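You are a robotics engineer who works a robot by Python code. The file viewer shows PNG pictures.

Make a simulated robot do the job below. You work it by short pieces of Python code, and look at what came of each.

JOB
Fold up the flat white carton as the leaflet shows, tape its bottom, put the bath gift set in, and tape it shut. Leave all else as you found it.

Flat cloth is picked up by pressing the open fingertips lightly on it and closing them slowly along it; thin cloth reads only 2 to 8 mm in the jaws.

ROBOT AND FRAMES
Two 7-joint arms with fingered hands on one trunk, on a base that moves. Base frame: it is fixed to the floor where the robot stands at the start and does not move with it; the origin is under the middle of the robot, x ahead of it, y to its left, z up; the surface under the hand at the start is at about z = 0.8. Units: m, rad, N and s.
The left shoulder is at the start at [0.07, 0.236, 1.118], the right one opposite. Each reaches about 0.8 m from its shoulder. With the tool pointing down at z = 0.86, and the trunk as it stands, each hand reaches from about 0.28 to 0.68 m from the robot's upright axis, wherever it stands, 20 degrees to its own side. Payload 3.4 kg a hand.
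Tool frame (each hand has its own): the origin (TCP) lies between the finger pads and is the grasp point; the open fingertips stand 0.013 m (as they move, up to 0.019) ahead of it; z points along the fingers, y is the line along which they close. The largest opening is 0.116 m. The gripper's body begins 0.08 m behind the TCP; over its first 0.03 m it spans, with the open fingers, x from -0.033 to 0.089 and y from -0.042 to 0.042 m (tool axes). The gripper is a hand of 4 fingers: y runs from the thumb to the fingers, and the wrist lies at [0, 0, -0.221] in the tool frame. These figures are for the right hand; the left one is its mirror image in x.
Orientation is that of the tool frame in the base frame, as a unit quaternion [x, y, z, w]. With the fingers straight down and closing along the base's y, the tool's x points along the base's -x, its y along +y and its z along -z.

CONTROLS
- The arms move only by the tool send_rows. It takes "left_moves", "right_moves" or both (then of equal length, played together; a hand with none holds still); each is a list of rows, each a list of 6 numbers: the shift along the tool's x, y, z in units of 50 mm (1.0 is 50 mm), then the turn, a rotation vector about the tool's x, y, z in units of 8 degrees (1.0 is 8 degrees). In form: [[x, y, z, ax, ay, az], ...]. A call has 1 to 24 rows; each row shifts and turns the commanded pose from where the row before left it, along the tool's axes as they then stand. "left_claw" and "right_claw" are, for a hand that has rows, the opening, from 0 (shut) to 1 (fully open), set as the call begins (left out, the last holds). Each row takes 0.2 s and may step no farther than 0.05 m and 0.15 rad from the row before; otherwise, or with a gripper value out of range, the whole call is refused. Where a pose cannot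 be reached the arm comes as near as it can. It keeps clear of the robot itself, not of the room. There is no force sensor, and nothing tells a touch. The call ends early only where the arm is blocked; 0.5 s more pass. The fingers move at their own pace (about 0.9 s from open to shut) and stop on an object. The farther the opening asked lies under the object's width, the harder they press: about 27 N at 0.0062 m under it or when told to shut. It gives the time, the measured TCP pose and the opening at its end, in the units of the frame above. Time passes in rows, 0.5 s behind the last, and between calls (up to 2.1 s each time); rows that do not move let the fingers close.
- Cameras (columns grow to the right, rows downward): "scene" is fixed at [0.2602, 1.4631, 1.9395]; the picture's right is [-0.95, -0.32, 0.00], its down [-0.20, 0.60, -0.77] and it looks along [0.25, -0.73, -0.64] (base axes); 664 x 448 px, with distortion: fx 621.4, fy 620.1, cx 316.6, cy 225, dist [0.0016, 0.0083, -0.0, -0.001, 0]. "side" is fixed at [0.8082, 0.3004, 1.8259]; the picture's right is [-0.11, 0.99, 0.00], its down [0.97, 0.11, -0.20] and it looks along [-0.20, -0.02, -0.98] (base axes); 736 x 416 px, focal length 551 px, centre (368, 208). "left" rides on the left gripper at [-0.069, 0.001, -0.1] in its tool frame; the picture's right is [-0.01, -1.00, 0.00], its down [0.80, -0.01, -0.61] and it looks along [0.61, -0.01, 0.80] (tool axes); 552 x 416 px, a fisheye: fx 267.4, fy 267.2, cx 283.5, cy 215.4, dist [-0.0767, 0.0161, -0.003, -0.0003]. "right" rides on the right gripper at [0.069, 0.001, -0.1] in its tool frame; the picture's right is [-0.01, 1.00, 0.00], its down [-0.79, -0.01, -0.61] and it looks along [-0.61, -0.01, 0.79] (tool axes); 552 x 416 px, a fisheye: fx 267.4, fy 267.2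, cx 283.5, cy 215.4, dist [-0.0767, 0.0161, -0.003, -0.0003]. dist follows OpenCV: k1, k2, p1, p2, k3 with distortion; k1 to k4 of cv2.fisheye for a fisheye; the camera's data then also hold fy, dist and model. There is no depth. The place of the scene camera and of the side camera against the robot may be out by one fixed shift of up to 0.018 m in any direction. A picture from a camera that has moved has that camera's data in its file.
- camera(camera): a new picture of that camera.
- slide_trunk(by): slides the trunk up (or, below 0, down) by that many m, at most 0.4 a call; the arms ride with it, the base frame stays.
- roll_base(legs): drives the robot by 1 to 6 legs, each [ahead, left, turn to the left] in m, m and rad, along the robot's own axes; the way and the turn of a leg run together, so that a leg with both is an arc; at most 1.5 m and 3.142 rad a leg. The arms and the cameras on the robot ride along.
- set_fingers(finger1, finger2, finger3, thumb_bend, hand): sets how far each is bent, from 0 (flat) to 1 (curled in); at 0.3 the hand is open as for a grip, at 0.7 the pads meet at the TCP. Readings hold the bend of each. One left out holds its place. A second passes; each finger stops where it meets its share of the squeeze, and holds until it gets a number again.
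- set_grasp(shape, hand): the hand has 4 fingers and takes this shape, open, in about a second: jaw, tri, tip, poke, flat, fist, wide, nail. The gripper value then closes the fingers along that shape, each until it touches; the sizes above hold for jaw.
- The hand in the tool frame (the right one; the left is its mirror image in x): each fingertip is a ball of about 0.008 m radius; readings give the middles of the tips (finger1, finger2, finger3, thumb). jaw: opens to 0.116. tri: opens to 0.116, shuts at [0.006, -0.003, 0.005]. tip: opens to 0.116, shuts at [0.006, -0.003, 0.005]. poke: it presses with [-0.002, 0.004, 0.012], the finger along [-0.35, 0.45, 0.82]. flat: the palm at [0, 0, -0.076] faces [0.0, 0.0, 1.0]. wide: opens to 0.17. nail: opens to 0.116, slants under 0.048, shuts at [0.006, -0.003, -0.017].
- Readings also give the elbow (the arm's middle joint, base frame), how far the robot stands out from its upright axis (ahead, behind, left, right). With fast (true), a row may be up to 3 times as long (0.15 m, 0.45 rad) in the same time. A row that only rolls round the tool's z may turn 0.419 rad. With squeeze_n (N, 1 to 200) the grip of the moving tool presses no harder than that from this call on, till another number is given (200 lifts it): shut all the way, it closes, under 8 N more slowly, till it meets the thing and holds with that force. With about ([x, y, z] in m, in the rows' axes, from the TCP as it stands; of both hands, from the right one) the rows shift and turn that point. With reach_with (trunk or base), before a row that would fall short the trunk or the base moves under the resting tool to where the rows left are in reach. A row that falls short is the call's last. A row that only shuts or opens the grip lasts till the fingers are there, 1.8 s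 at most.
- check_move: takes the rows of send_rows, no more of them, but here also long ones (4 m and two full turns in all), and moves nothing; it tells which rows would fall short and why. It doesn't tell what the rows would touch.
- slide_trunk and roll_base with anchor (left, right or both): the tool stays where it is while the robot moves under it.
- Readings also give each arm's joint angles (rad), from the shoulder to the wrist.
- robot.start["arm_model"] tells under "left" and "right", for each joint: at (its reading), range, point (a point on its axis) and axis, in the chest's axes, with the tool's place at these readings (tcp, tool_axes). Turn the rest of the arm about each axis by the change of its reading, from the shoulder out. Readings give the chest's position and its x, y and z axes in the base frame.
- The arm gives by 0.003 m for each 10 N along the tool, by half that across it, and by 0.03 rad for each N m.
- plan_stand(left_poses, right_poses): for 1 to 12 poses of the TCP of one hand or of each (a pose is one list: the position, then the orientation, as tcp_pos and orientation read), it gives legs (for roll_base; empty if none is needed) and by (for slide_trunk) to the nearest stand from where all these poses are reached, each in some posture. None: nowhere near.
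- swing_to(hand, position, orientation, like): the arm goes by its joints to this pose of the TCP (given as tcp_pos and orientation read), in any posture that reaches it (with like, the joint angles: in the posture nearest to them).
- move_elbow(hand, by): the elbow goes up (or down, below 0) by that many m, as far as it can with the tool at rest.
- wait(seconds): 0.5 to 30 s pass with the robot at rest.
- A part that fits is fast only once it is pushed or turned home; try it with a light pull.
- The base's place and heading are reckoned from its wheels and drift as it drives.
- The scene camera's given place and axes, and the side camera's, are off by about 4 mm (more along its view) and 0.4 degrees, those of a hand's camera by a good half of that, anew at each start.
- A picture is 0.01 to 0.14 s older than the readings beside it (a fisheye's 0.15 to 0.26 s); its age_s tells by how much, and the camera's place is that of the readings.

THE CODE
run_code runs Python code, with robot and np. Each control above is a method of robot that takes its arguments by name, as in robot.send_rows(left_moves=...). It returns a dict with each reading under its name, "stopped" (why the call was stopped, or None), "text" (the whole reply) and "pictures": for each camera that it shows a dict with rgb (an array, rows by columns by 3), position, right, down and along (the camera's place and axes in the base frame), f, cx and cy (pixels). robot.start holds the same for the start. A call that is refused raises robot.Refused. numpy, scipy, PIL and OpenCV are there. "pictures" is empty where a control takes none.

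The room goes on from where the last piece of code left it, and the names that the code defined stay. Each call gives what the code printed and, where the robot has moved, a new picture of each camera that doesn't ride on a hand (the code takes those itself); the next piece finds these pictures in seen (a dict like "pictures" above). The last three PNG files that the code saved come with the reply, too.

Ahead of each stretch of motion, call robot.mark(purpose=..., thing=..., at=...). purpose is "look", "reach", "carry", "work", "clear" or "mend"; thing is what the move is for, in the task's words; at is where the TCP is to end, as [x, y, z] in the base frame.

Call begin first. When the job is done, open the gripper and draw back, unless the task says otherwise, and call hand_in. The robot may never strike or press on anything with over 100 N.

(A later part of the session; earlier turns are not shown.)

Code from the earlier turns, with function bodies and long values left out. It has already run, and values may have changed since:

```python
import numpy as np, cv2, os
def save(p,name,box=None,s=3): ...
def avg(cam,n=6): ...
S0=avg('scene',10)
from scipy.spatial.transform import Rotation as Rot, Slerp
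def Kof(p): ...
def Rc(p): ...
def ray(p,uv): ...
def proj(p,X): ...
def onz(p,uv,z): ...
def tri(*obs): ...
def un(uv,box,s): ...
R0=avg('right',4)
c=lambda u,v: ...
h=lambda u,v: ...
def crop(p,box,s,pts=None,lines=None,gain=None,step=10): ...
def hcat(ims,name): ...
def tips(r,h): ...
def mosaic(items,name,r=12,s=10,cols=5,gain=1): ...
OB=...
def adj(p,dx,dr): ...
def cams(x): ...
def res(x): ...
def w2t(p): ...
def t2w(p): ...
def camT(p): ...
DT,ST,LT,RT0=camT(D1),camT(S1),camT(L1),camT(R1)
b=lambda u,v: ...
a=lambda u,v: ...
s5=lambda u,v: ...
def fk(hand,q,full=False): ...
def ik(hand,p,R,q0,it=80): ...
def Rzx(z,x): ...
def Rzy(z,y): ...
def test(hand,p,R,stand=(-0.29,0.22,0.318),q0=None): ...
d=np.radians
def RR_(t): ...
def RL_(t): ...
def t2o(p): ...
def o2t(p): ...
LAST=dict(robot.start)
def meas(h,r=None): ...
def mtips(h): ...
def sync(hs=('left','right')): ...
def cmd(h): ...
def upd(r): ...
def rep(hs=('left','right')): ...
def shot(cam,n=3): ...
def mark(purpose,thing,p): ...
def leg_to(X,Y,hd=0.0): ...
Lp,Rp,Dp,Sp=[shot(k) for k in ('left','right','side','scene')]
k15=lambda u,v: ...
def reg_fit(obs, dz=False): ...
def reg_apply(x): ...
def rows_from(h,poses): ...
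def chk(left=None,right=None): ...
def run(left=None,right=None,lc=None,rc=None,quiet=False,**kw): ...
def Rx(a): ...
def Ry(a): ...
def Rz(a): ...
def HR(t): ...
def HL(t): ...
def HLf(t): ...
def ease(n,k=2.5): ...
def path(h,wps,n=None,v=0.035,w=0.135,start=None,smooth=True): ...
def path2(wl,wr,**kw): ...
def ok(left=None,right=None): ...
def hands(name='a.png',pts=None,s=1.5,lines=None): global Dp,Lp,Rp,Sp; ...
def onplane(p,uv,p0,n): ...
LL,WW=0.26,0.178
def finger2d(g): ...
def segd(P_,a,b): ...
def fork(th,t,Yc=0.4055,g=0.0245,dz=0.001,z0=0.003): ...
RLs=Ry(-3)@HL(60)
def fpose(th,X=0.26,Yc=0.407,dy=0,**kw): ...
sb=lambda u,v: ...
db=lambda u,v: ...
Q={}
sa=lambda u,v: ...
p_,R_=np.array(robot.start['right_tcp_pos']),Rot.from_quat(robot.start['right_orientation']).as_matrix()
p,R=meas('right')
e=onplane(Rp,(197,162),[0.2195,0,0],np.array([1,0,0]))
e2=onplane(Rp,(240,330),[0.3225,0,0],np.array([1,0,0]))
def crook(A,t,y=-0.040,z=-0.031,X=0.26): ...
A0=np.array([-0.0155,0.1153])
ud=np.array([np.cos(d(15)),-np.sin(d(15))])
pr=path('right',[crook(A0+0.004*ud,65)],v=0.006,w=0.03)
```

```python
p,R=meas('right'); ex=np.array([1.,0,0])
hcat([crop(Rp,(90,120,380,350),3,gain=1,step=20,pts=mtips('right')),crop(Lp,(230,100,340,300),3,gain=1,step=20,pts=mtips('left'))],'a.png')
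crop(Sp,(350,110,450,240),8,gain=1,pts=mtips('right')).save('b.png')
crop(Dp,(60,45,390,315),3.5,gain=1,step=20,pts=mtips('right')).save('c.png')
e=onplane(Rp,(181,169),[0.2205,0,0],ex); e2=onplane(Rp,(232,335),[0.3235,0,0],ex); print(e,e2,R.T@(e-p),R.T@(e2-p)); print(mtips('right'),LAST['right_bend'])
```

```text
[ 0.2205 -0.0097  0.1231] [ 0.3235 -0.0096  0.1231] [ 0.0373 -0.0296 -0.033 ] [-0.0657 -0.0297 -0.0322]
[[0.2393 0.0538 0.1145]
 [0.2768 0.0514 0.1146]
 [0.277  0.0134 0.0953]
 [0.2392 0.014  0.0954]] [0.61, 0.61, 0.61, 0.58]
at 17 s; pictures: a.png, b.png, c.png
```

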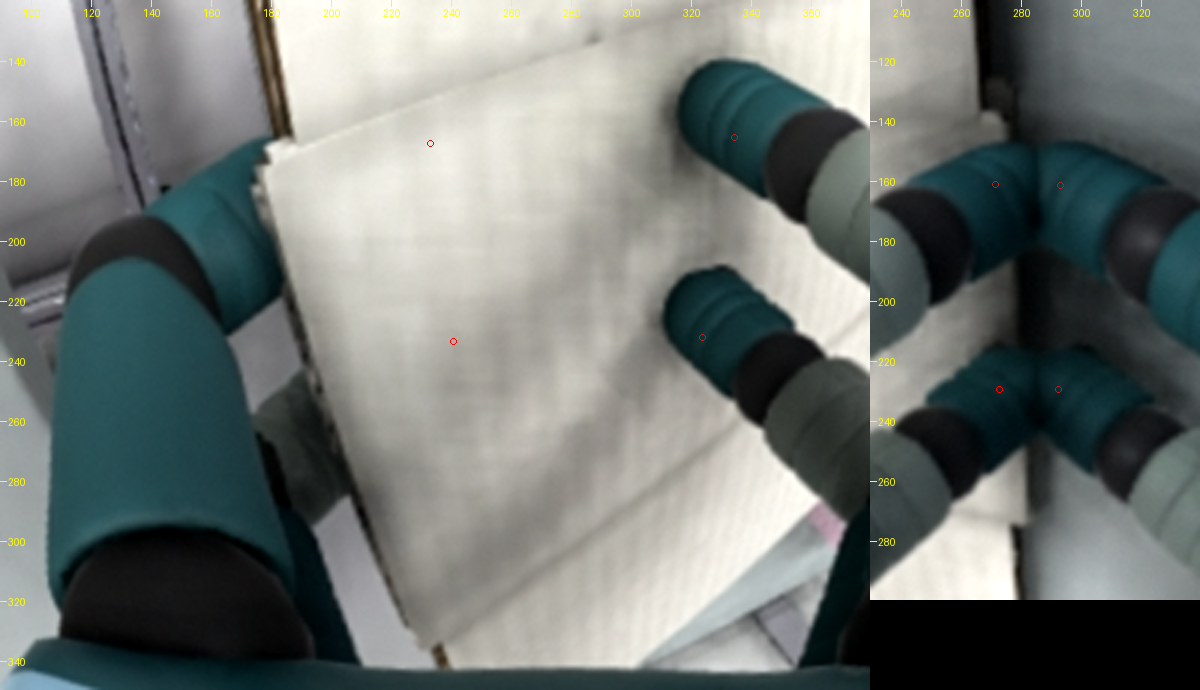

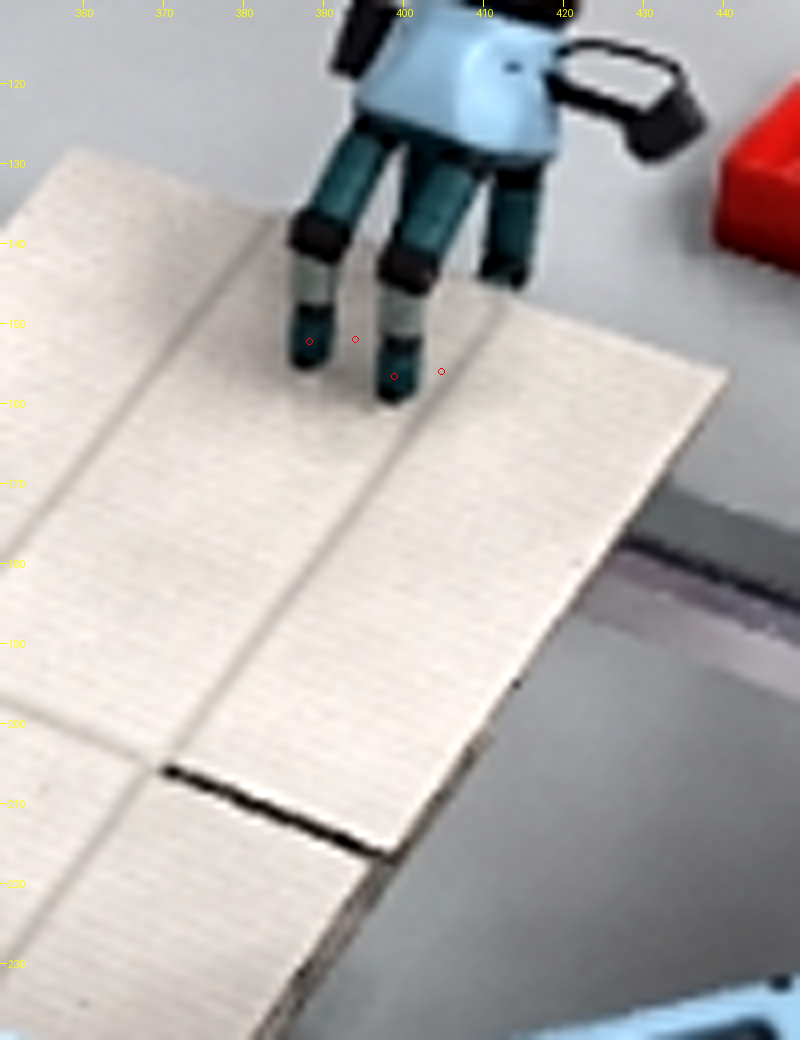

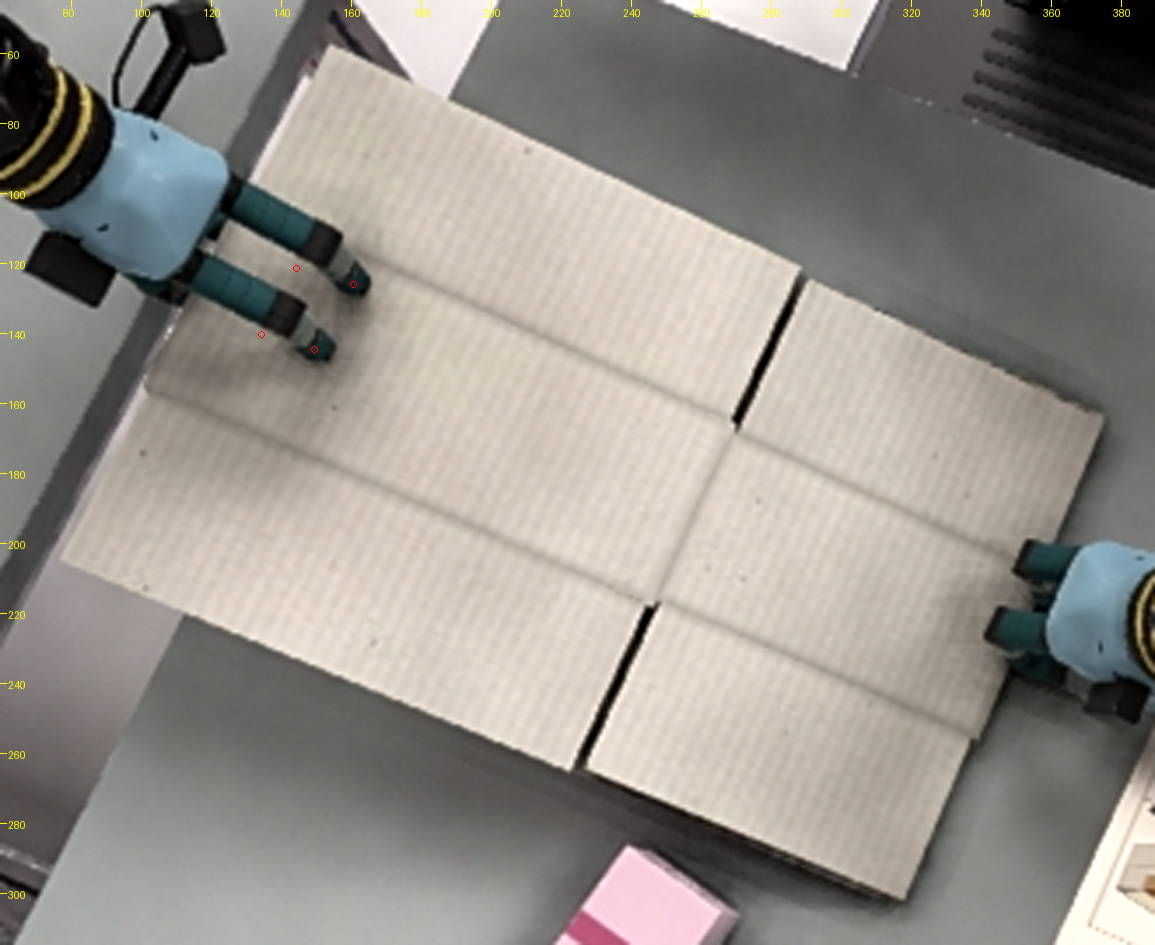

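```python
p,R=cmd('right')
pr=path('right',[(p+np.r_[0,0.013*ud],HR(63))],n=4)
if ok(None,pr):
    mark('work','open the flat carton',pr[-1][0]); run(None,pr,rc=0.7); rep(['left'])
    hands(); print(LAST['left_fingertips'],LAST['right_fingertips'])
```

```text
right tcp [0.256  0.0475 0.1011] err mm [-4.  -2.7  1.4] rot deg [-0.1 -0.1 -0.3] gap 0.0819 q [ 1.25  0.82 -1.18  1.4  -1.4   1.45  2.09] elbow [-0.03 -0.18  0.27]
t 18.6 stopped None base [-0.288  0.245] chest z 0.324
left tcp [0.2549 0.4237 0.0149] err mm [-0.1  1.2  0.7] rot deg [ 0.3 -0.1 -0.2] gap 0.0001 q [ 1.27  0.85 -1.5   1.39 -1.27  1.1   1.95] elbow [-0.03  0.66  0.27]
t 18.6 stopped None base [-0.288  0.245] chest z 0.324
[[-0.0184, 0.0053, 0.004], [0.0192, 0.005, 0.004], [0.0188, -0.0051, 0.0038], [-0.0188, -0.0043, 0.0043]] [[0.019, 0.0443, 0.0062], [-0.0195, 0.0441, 0.0051], [-0.0189, -0.0494, 0.0045], [0.0182, -0.0516, 0.0044]]
at 19 s; pictures: scene, side, a.png
```

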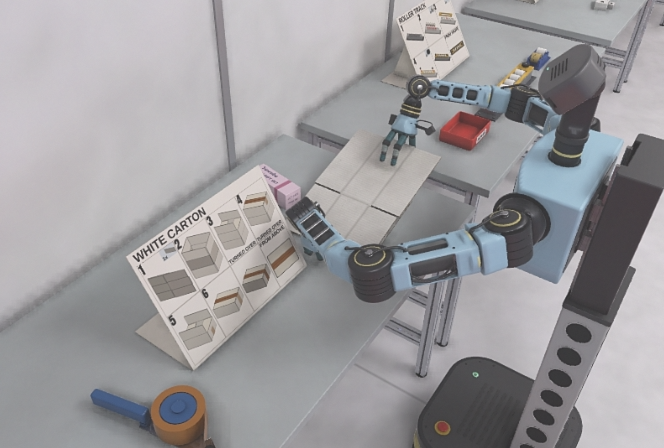

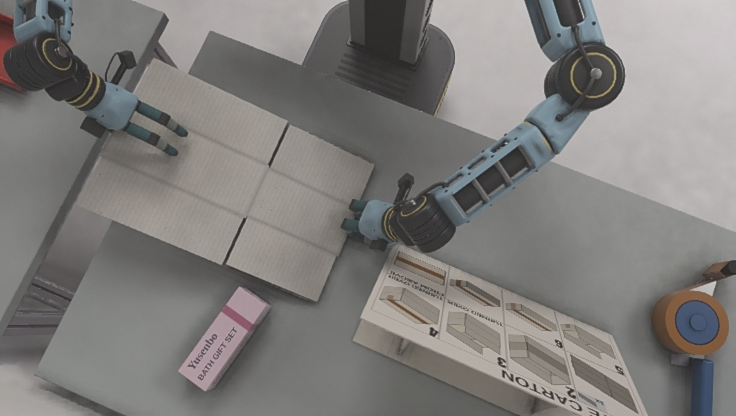

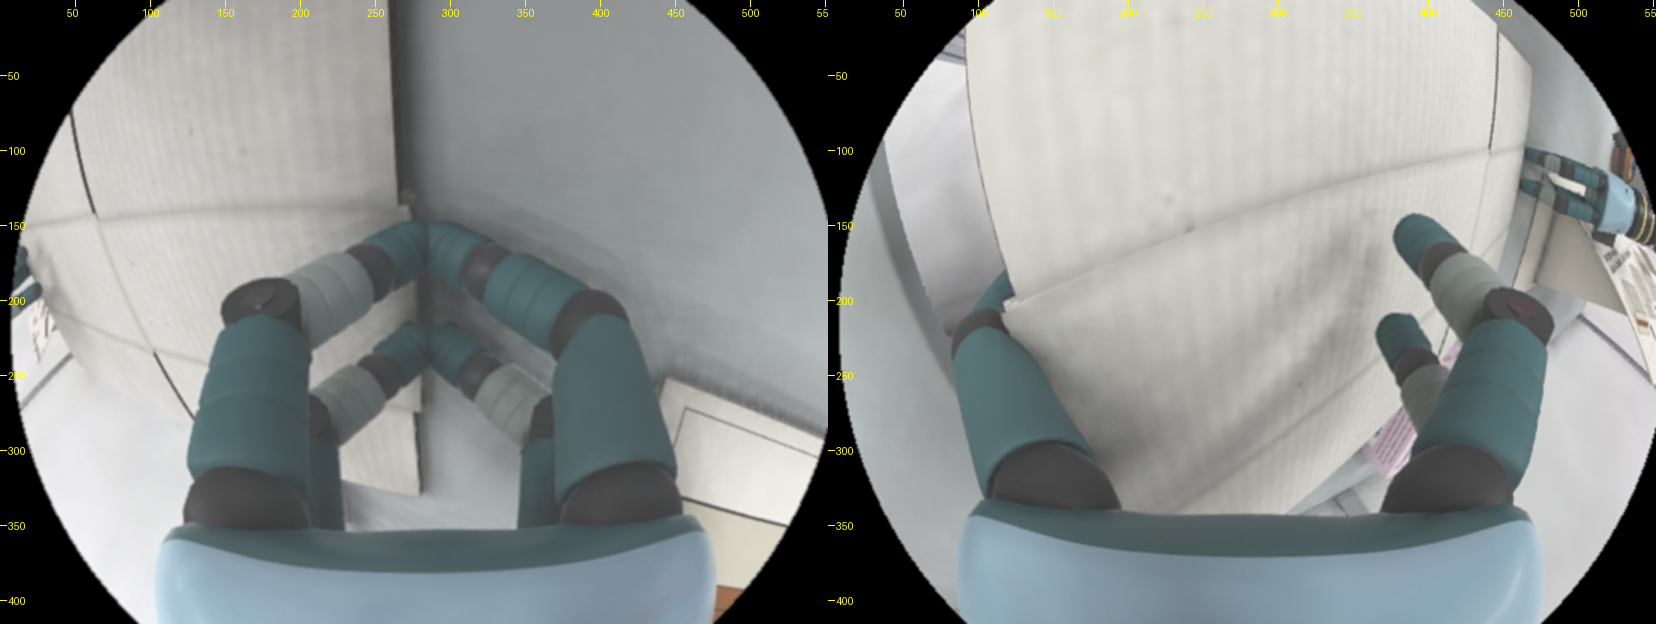

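```python
p,R=cmd('right')
pr=path('right',[(p+np.r_[0,0.009*ud],R)],n=4)
mark('work','open the flat carton',pr[-1][0]); run(None,pr); rep(['left'])
hands(); print(LAST['left_fingertips'],LAST['right_fingertips'])
```

```text
right tcp [0.2587 0.0524 0.1   ] err mm [-1.3 -6.5  2.6] rot deg [-0.2 -0.1 -0.3] gap 0.0804 q [ 1.26  0.81 -1.18  1.39 -1.41  1.44  2.09] elbow [-0.02 -0.18  0.27]
t 20.1 stopped None base [-0.288  0.245] chest z 0.324
left tcp [0.2539 0.426  0.0152] err mm [-1.1  3.5  1. ] rot deg [ 0.6 -0.1 -0.3] gap 0.0001 q [ 1.28  0.85 -1.5   1.39 -1.28  1.11  1.95] elbow [-0.03  0.67  0.27]
t 20.1 stopped None base [-0.288  0.245] chest z 0.324
[[-0.0195, 0.0039, 0.0029], [0.0194, 0.0039, 0.0034], [0.0188, -0.0051, 0.0038], [-0.0188, -0.0043, 0.0043]] [[0.0182, 0.0449, 0.0053], [-0.0195, 0.0441, 0.0051], [-0.0193, -0.0476, 0.0042], [0.0189, -0.0515, 0.004]]
at 20 s; pictures: scene, side, a.png
```

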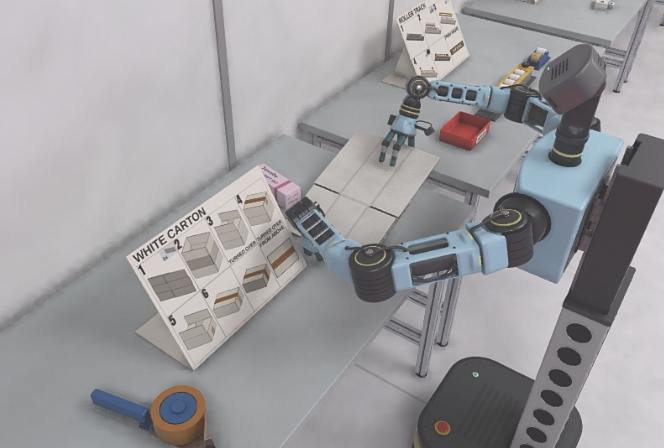

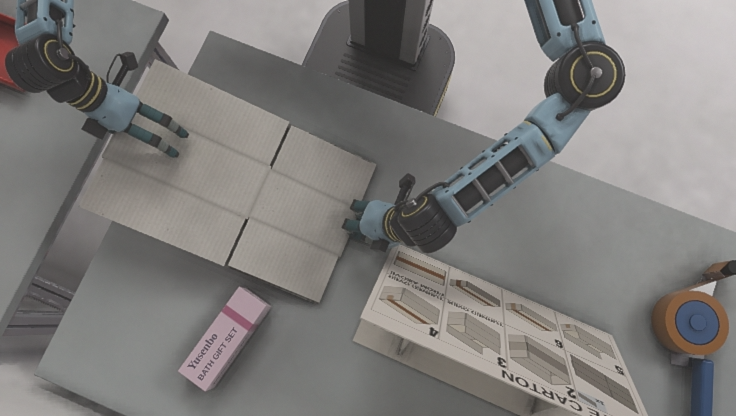

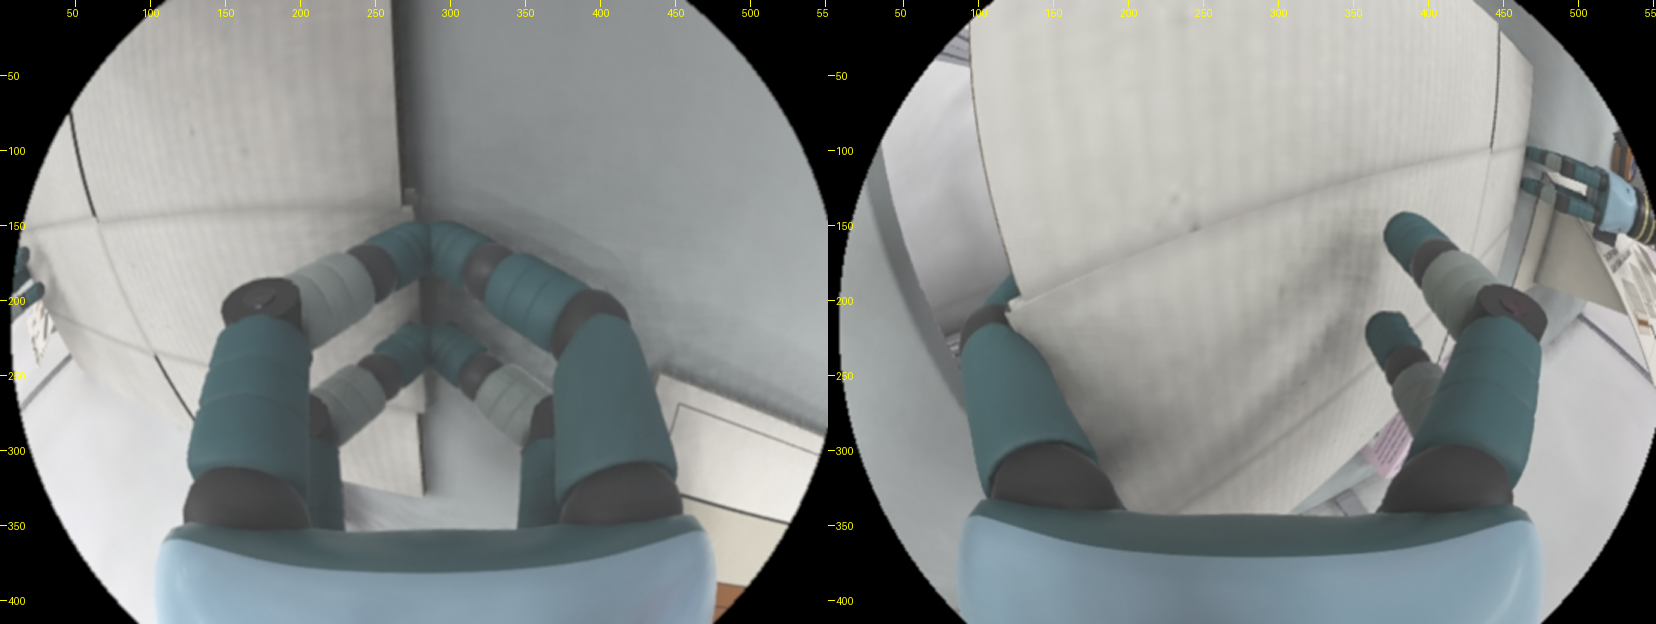

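```python
Sp=shot('scene',10);Dp=shot('side',10)
crop(Sp,(280,110,460,270),6,gain=1).save('a.png')
crop(Dp,(60,45,390,315),3.5,gain=1,step=20).save('b.png')
hcat([crop(Sp,(370,195,425,250),10,gain=1),crop(Lp,(240,110,310,180),8,gain=1)],'c.png')
```

```text
at 20 s; pictures: a.png, b.png, c.png
```

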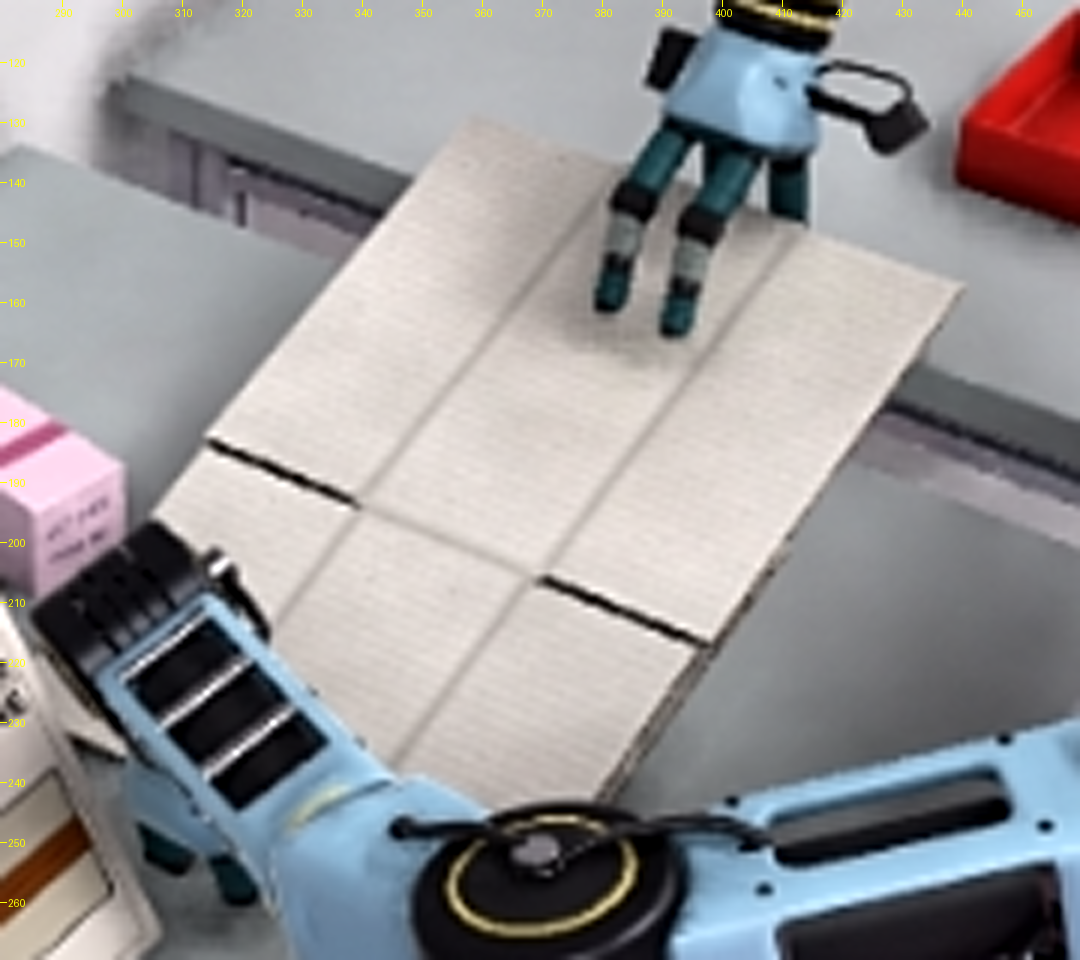

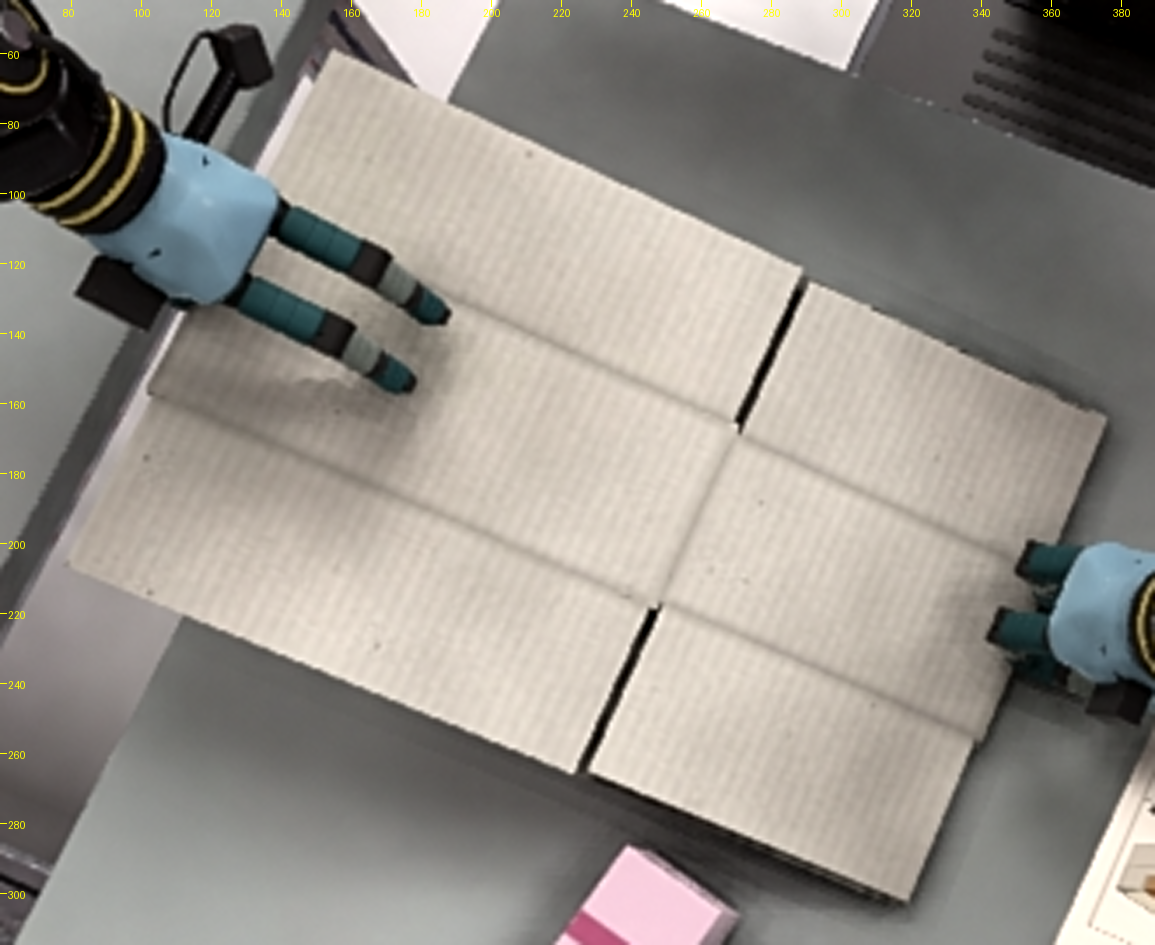

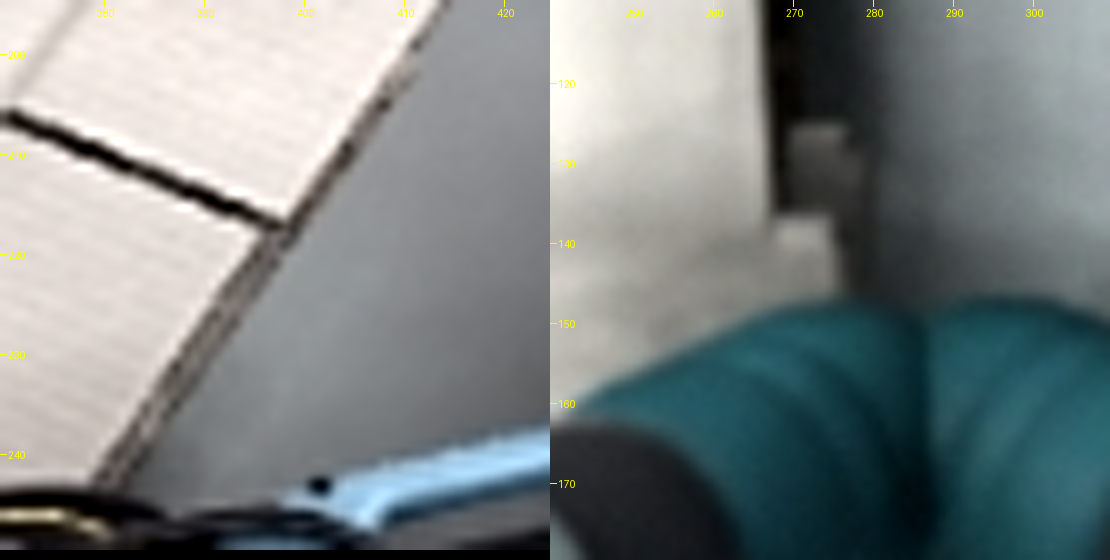

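```python
Q2={}
for n,(s_,d_) in dict(nr=((965,286),(331,48)),fr=((470,116),(67,565)),ns=((705,645),(806,277)),fs=((207,440),(580,773)),nc=((538,579),(739,430)),fc=((360,505),(658,604))).items():
    Q2[n]=tri((Sp,sb(*s_)),(Dp,db(*d_))); print(n,Q2[n])
Cc=(onz(Dp,db(1107,418),0.006)+onz(Dp,db(909,903),0.006))/2; print(Cc)
for QQ,Cy in ((Q,0.4069),(Q2,Cc[1])):
    A=(QQ['nr'][0]+QQ['fr'][0])/2; B=np.mean([QQ[k][0] for k in ('ns','fs','nc','fc')],0)
    print(np.degrees(np.arctan2(A[2]-B[2],B[1]-A[1])),np.degrees(np.arctan2(B[2]-0.006,Cy-B[1])))
print(mtips('left'),mtips('right'))
```

```text
nr (array([ 0.1337, -0.0089,  0.1194]), array([0.0011, 0.0011]))
fr (array([ 0.4182, -0.0052,  0.1196]), array([0.0013, 0.0013]))
ns (array([0.1348, 0.2414, 0.0551]), array([0.0001, 0.0001]))
fs (array([0.4147, 0.2428, 0.0561]), array([0.0004, 0.0004]))
nc (array([0.2237, 0.243 , 0.0548]), array([0.0002, 0.0002]))
fc (array([0.323 , 0.2434, 0.0561]), array([0.0005, 0.0005]))
[0.2721 0.4133 0.006 ]
13.962687895924205 16.2947822222798
14.361209018222343 16.187744130224473
[[0.2344 0.4213 0.0135]
 [0.2733 0.4208 0.0152]
 [0.273  0.4284 0.0104]
 [0.2354 0.4277 0.0083]] [[0.2407 0.095  0.1155]
 [0.2784 0.094  0.1154]
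 [0.2779 0.0117 0.0748]
 [0.2397 0.0083 0.0732]]
at 20 s; pictures: none, as the robot has not moved
```

```python
mark('mend','open the flat carton',cmd('left')[0])
r=upd(robot.set_fingers(finger1=0.3,finger2=0.3,hand='left')); rep()
hands(); print(mtips('left'),LAST['left_bend'])
```

```text
left tcp [0.2532 0.4274 0.0112] err mm [-1.8  4.9 -3. ] rot deg [ 0.9 -0.1 -0.5] gap 0.0001 q [ 1.27  0.86 -1.5   1.39 -1.28  1.1   1.94] elbow [-0.03  0.66  0.27]
right tcp [0.2599 0.0543 0.1007] err mm [-0.1 -4.7  3.3] rot deg [ 0.1 -0.1 -0.1] gap 0.0785 q [ 1.26  0.81 -1.18  1.39 -1.4   1.44  2.09] elbow [-0.03 -0.17  0.27]
t 21.4 stopped None base [-0.288  0.245] chest z 0.324
[[0.2339 0.4149 0.014 ]
 [0.2701 0.3719 0.0361]
 [0.2696 0.412  0.0479]
 [0.2344 0.425  0.0108]] [0.67, 0.34, 0.94, 0.7]
at 22 s; pictures: scene, side, a.png
```

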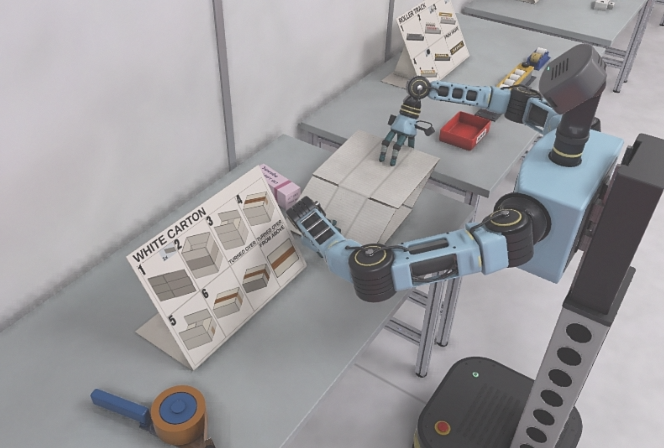

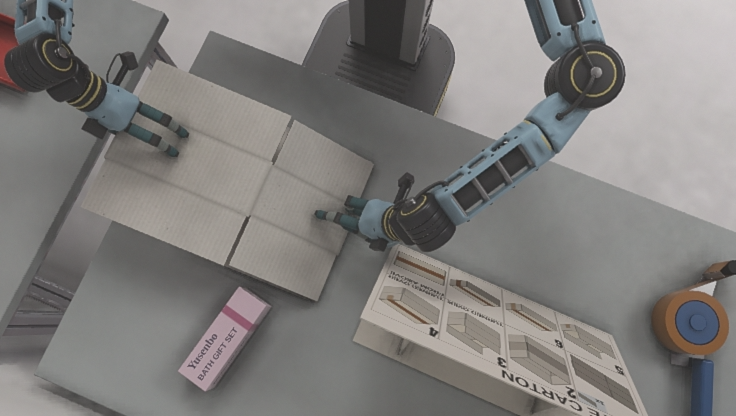

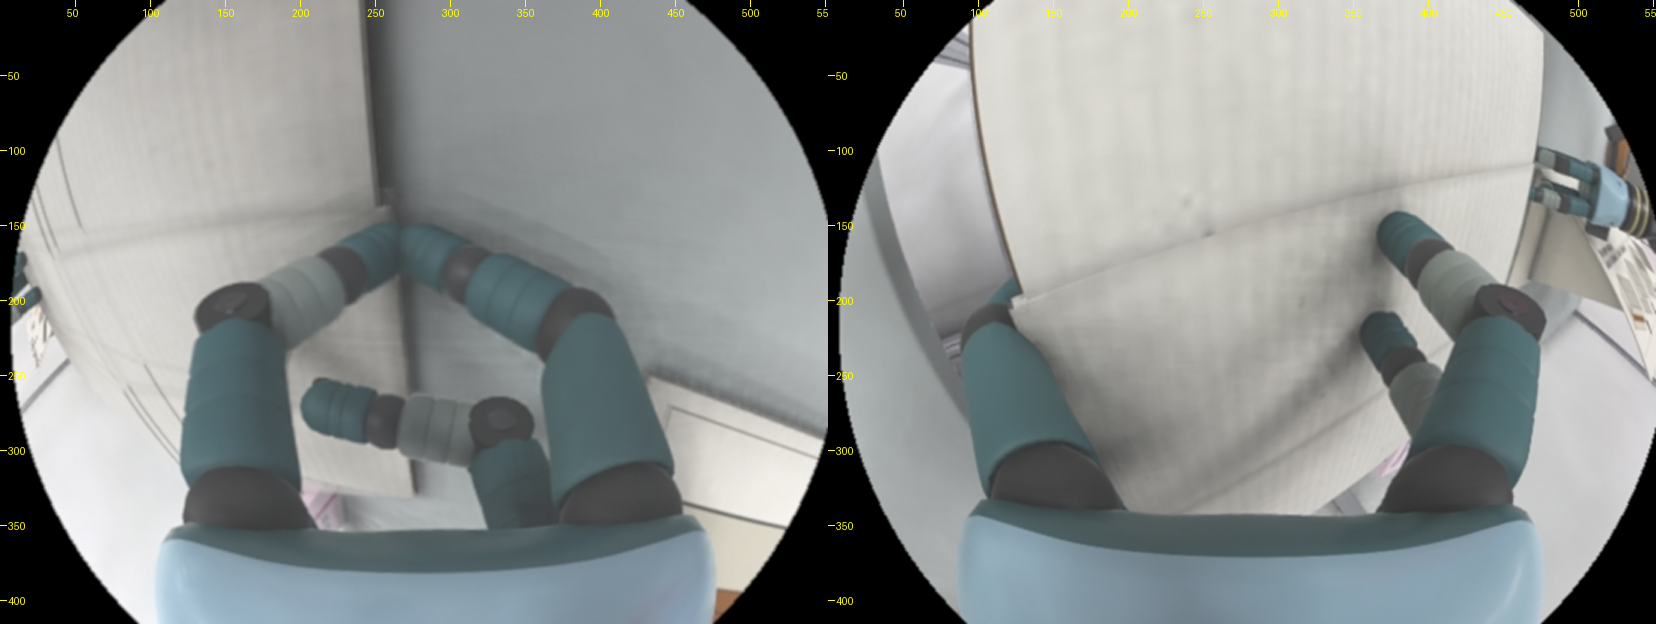

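```python
hands('c.png')
crop(Sp,(280,110,460,270),6,gain=1).save('a.png')
crop(Dp,(60,45,390,315),3.5,gain=1,step=20).save('b.png')
r=robot.camera(camera='left'); print(r['text'])
```

```text
taken
at 22 s; pictures: c.png, a.png, b.png
```

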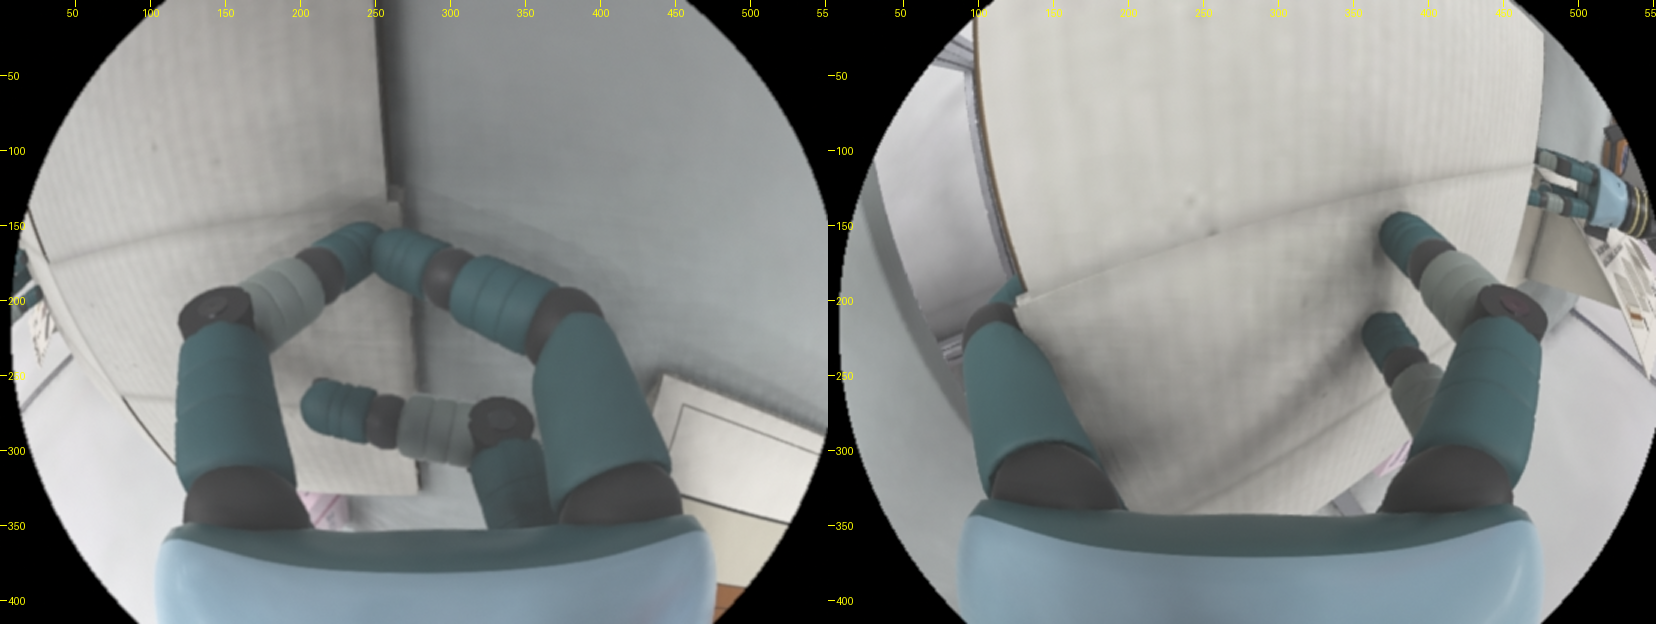

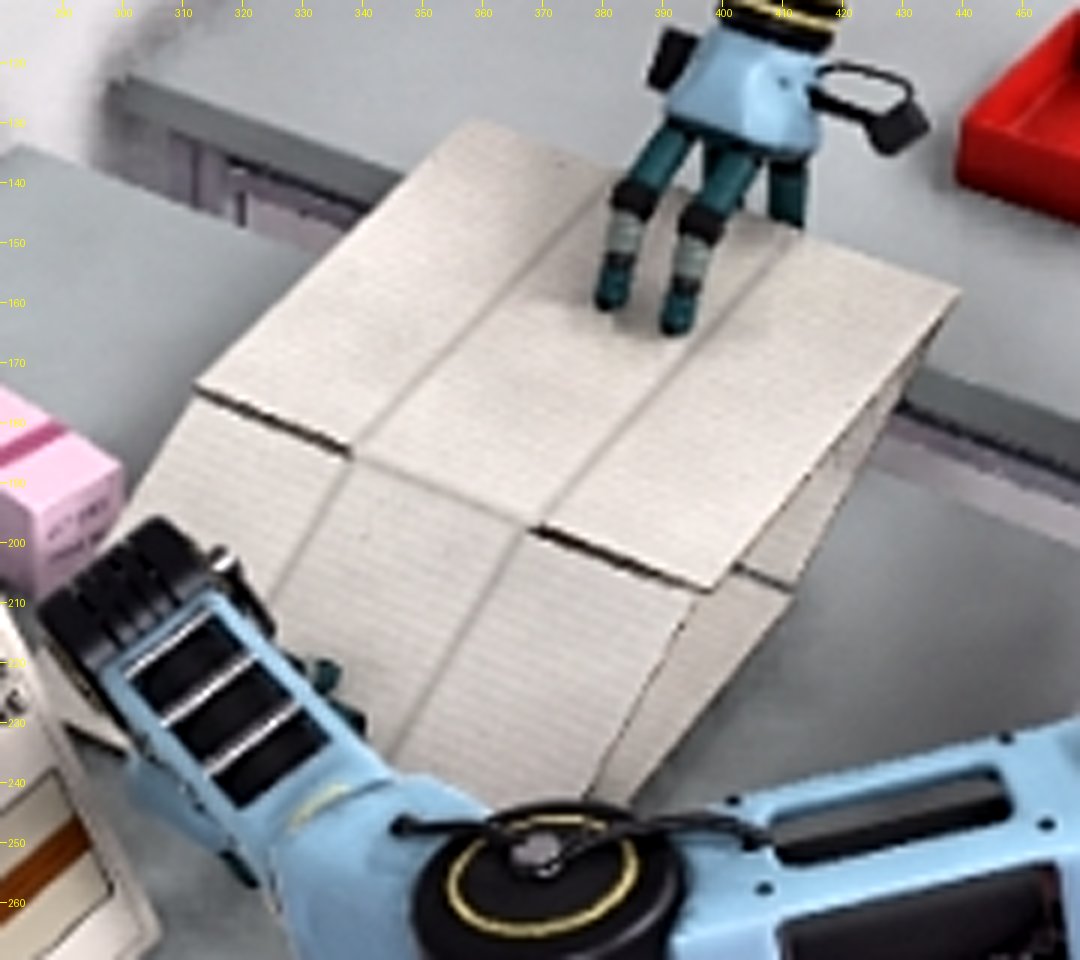

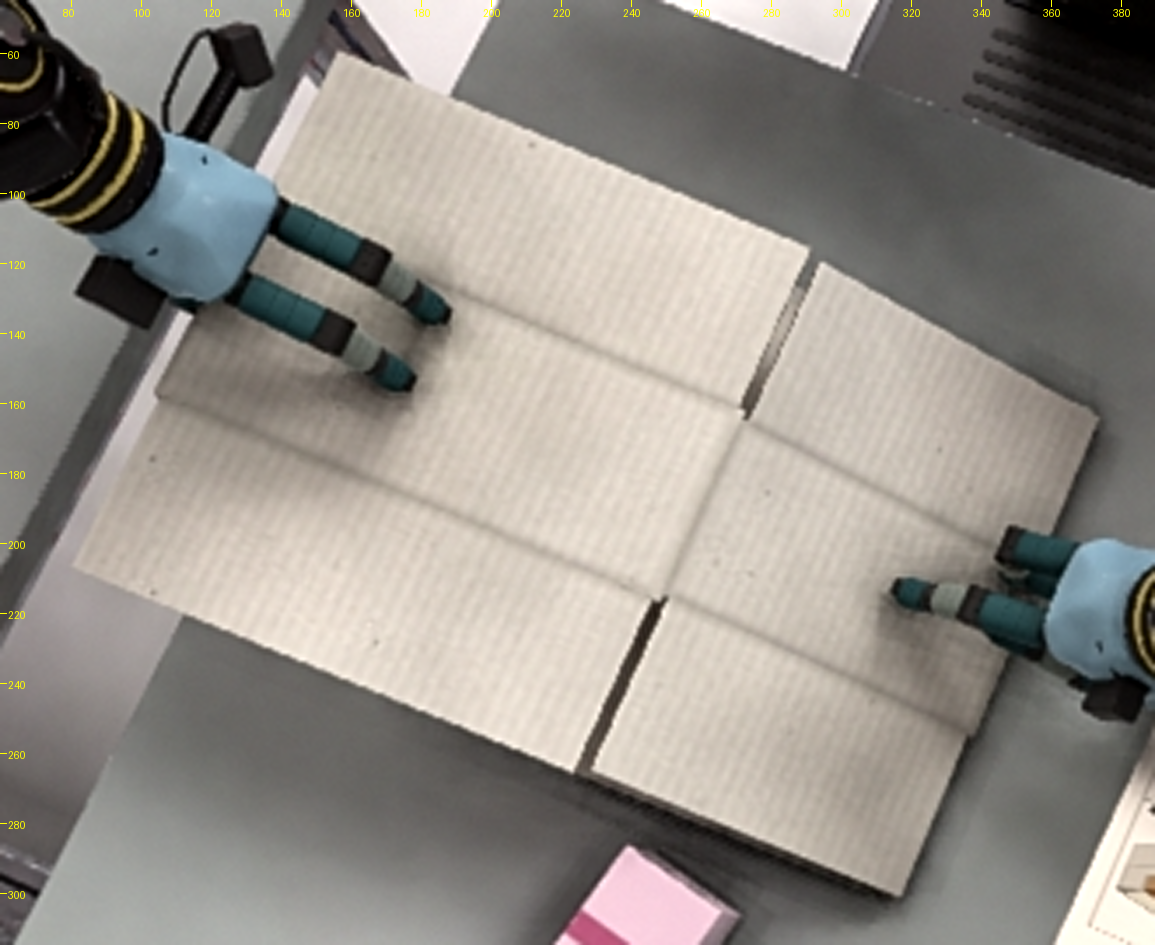

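```python
Q3={}
for n,(s_,d_) in dict(nr=((962,290),(336,52)),fr=((472,118),(72,566)),ns=((704,594),(815,254)),fs=((195,390),(581,772)),nc=((528,526),(746,416)),fc=((353,456),(664,598))).items():
    Q3[n]=tri((Sp,sb(*s_)),(Dp,db(*d_))); print(n,Q3[n])
Cc=(onz(Dp,db(1099,418),0.006)+onz(Dp,db(902,898),0.006))/2; print(Cc)
print('D',onplane(Sp,sb(797,590),[0.134,0,0],ex))
A=(Q3['nr'][0]+Q3['fr'][0])/2; B=np.mean([Q3[k][0] for k in ('ns','fs','nc','fc')],0)
print(np.degrees(np.arctan2(A[2]-B[2],B[1]-A[1])),np.degrees(np.arctan2(B[2]-0.006,Cc[1]-B[1])))
p,R=meas('right'); print(R.T@(A-p))
```

```text
nr (array([ 0.1342, -0.0066,  0.118 ]), array([0.0009, 0.0009]))
fr (array([ 0.4172, -0.0039,  0.1189]), array([0.0004, 0.0004]))
ns (array([0.1329, 0.2514, 0.0925]), array([0.0005, 0.0005]))
fs (array([0.414 , 0.2533, 0.0924]), array([0., 0.]))
nc (array([0.2238, 0.2545, 0.0934]), array([0.0007, 0.0007]))
fc (array([0.3219, 0.2543, 0.0919]), array([0.0002, 0.0002]))
[0.2725 0.4091 0.006 ]
D [0.134  0.1473 0.0277]
5.721594965944209 29.06926817934167
[-0.0159 -0.0448 -0.0429]
at 22 s; pictures: none, as the robot has not moved
```

```python
def fork(th,t,Yc=0.41,g=0.049,dz=0.002,z0=0.003):
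    Dp_=np.array([Yc-LL,z0]); Ap=Dp_+WW*np.array([-np.cos(d(th)),np.sin(d(th))])
    zz=np.array([np.cos(d(t)),-np.sin(d(t))]); n=np.array([np.sin(d(t)),np.cos(d(t))])
    z=Ap[1]+0.003+0.008+dz-(0.005*zz+g*n)[1]
    f=finger2d(g); f[1,0]+=0.002; s=np.linspace(0,1,30)[:,None]; pts=np.r_[f[0]*(1-s)+f[1]*s,f[1]*(1-s)+f[2]*s]; rad=np.r_[0.008+0.001*s[:,0],0.009+0*s[:,0]]
    for Y in np.arange(Ap[0]-0.08,Ap[0]+0.1,0.0002):
        P_=np.array([Y,z])+pts[:,1:2]*zz-pts[:,0:1]*n
        cl=segd(P_,Ap,Dp_)-rad-0.003
        if cl.min()<0: return np.array([Y,z]),Ap,cl.argmin()/29
for th in (38,45,55,65,75,90,105): print(th,fork(th,56))
def fp(th,t=56,X=0.26,**kw):
    p,_,_=fork(th,t,**kw); return (np.array([X,p[0],p[1]]),HR(t))
print(cmd('right')[0])
```

```text
38 (array([0.0659, 0.1023]), array([0.0097, 0.1126]), np.float64(1.3448275862068966))
45 (array([0.0803, 0.1186]), array([0.0241, 0.1289]), np.float64(1.3448275862068966))
55 (array([0.1017, 0.1386]), array([0.0479, 0.1488]), np.float64(0.0))
65 (array([0.12  , 0.1541]), array([0.0748, 0.1643]), np.float64(0.0))
75 (array([0.1417, 0.1647]), array([0.1039, 0.1749]), np.float64(0.0))
90 (array([0.177 , 0.1707]), array([0.15 , 0.181]), np.float64(0.0))
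105 (array([0.2115, 0.1647]), array([0.1961, 0.1749]), np.float64(0.0))
[0.26   0.059  0.0974]
at 22 s; pictures: none, as the robot has not moved
```

```python
pr=path('right',[fp(th,dz=0.004) for th in (38,45,55,65,75)],v=0.009,w=0.03)
pl=[(np.array([0.255,0.4235,0.0145]),RLs)]*len(pr)
if ok(pl,pr):
    mark('work','open the flat carton',pr[-1][0]); run(pl,pr,lc=0.0)
    hands(); print(mtips('left'),LAST['left_bend'],mtips('right'))
```

```text
left tcp [0.2555 0.4305 0.0255] err mm [ 0.5  7.  11. ] rot deg [-0.9 -1.4  0.8] gap 0.0051 q [ 1.27  0.88 -1.48  1.4  -1.26  1.09  1.94] elbow [-0.03  0.67  0.27]
right tcp [0.2558 0.1382 0.1704] err mm [-4.2 -2.9  3.7] rot deg [-0.7 -0.5 -0.3] gap 0.0808 q [ 1.34  0.68 -1.14  1.41 -1.35  1.44  2.26] elbow [ 0.   -0.14  0.28]
t 26.4 stopped None base [-0.288  0.245] chest z 0.326
[[0.2355 0.4182 0.0293]
 [0.274  0.4142 0.0366]
 [0.2728 0.4228 0.0386]
 [0.2367 0.4276 0.0247]] [0.68, 0.63, 0.82, 0.72] [[0.2371 0.1787 0.1906]
 [0.2744 0.1787 0.1907]
 [0.2746 0.0963 0.1388]
 [0.2372 0.0959 0.1379]]
at 27 s; pictures: scene, side, a.png
```

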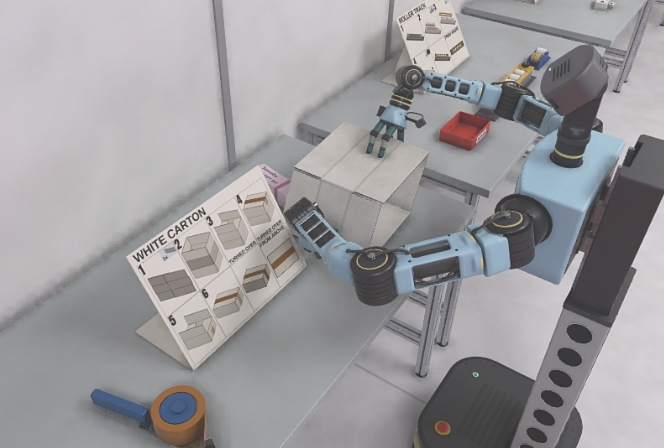

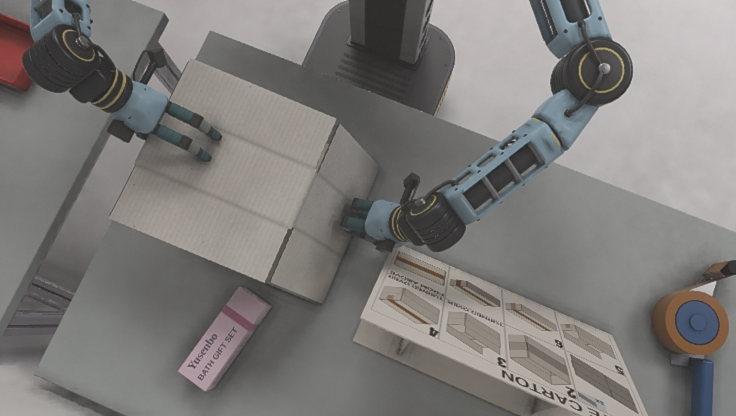

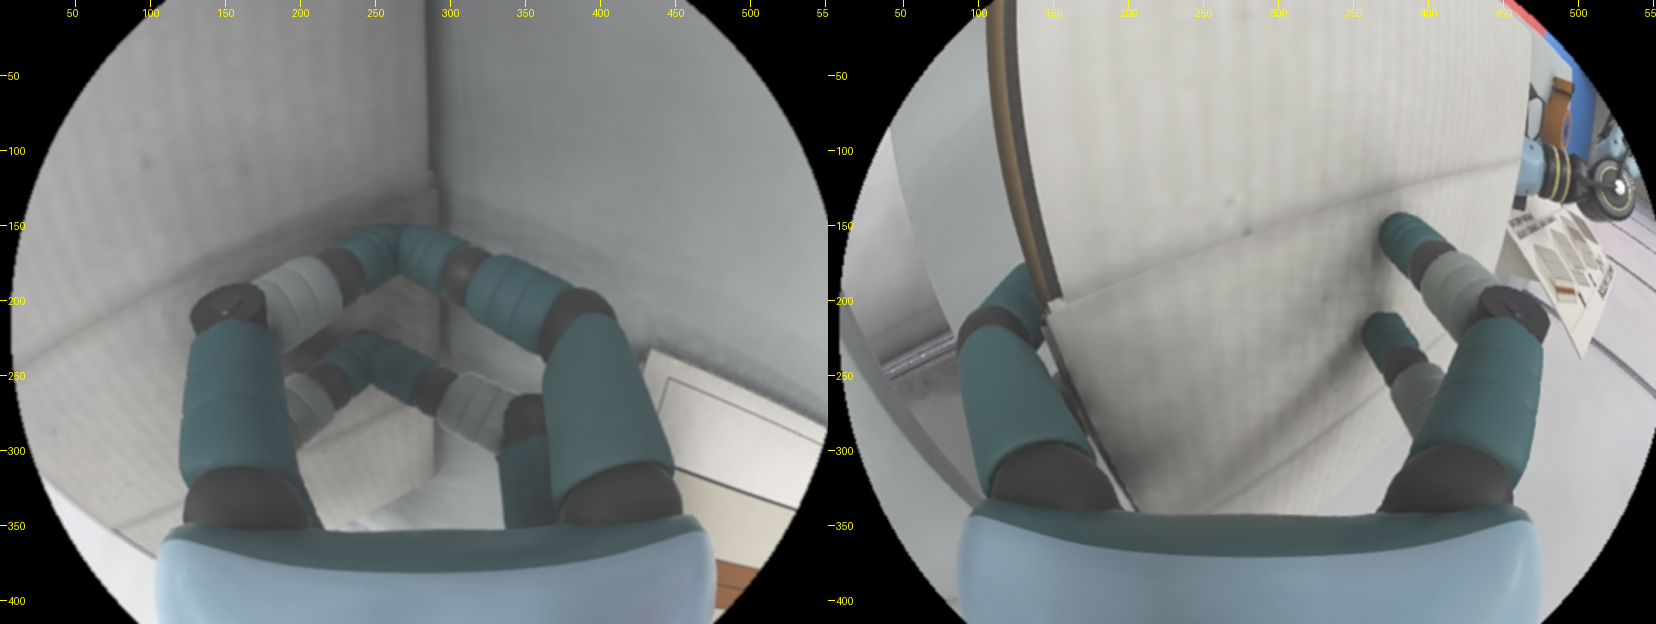

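```python
pl,pr=path2([([0.252,0.440,0.028],RLs),([0.25,0.446,0.032],RLs)],[fp(th,dz=0.004,Yc=0.412) for th in (83,91)],v=0.008,w=0.03)
if ok(pl,pr):
    mark('work','open the flat carton',pr[-1][0]); run(pl,pr)
    hands('c.png'); print(mtips('left'),LAST['left_bend'],mtips('right'))
    crop(Sp,(280,110,460,270),6,gain=1).save('a.png')
    crop(Dp,(90,45,420,315),3.5,gain=1,step=20).save('b.png')
```

```text
left tcp [0.2486 0.446  0.0331] err mm [-1.4 -0.   1.1] rot deg [ 0.4 -0.4 -0. ] gap 0.0001 q [ 1.29  0.92 -1.48  1.43 -1.26  1.14  1.94] elbow [-0.04  0.68  0.28]
right tcp [0.2571 0.1789 0.1749] err mm [-2.9 -2.4  2.2] rot deg [-0.  -0.1  0.1] gap 0.0858 q [ 1.37  0.58 -1.15  1.4  -1.37  1.42  2.33] elbow [ 0.02 -0.13  0.28]
t 28.9 stopped None base [-0.288  0.245] chest z 0.325
[[0.2297 0.4392 0.0304]
 [0.268  0.4402 0.0327]
 [0.2678 0.4484 0.0259]
 [0.23   0.4498 0.0235]] [0.71, 0.71, 0.7, 0.7] [[0.2382 0.2219 0.198 ]
 [0.2758 0.2228 0.198 ]
 [0.276  0.1375 0.1427]
 [0.2384 0.136  0.1415]]
at 29 s; pictures: scene, side, c.png, a.png, b.png
```

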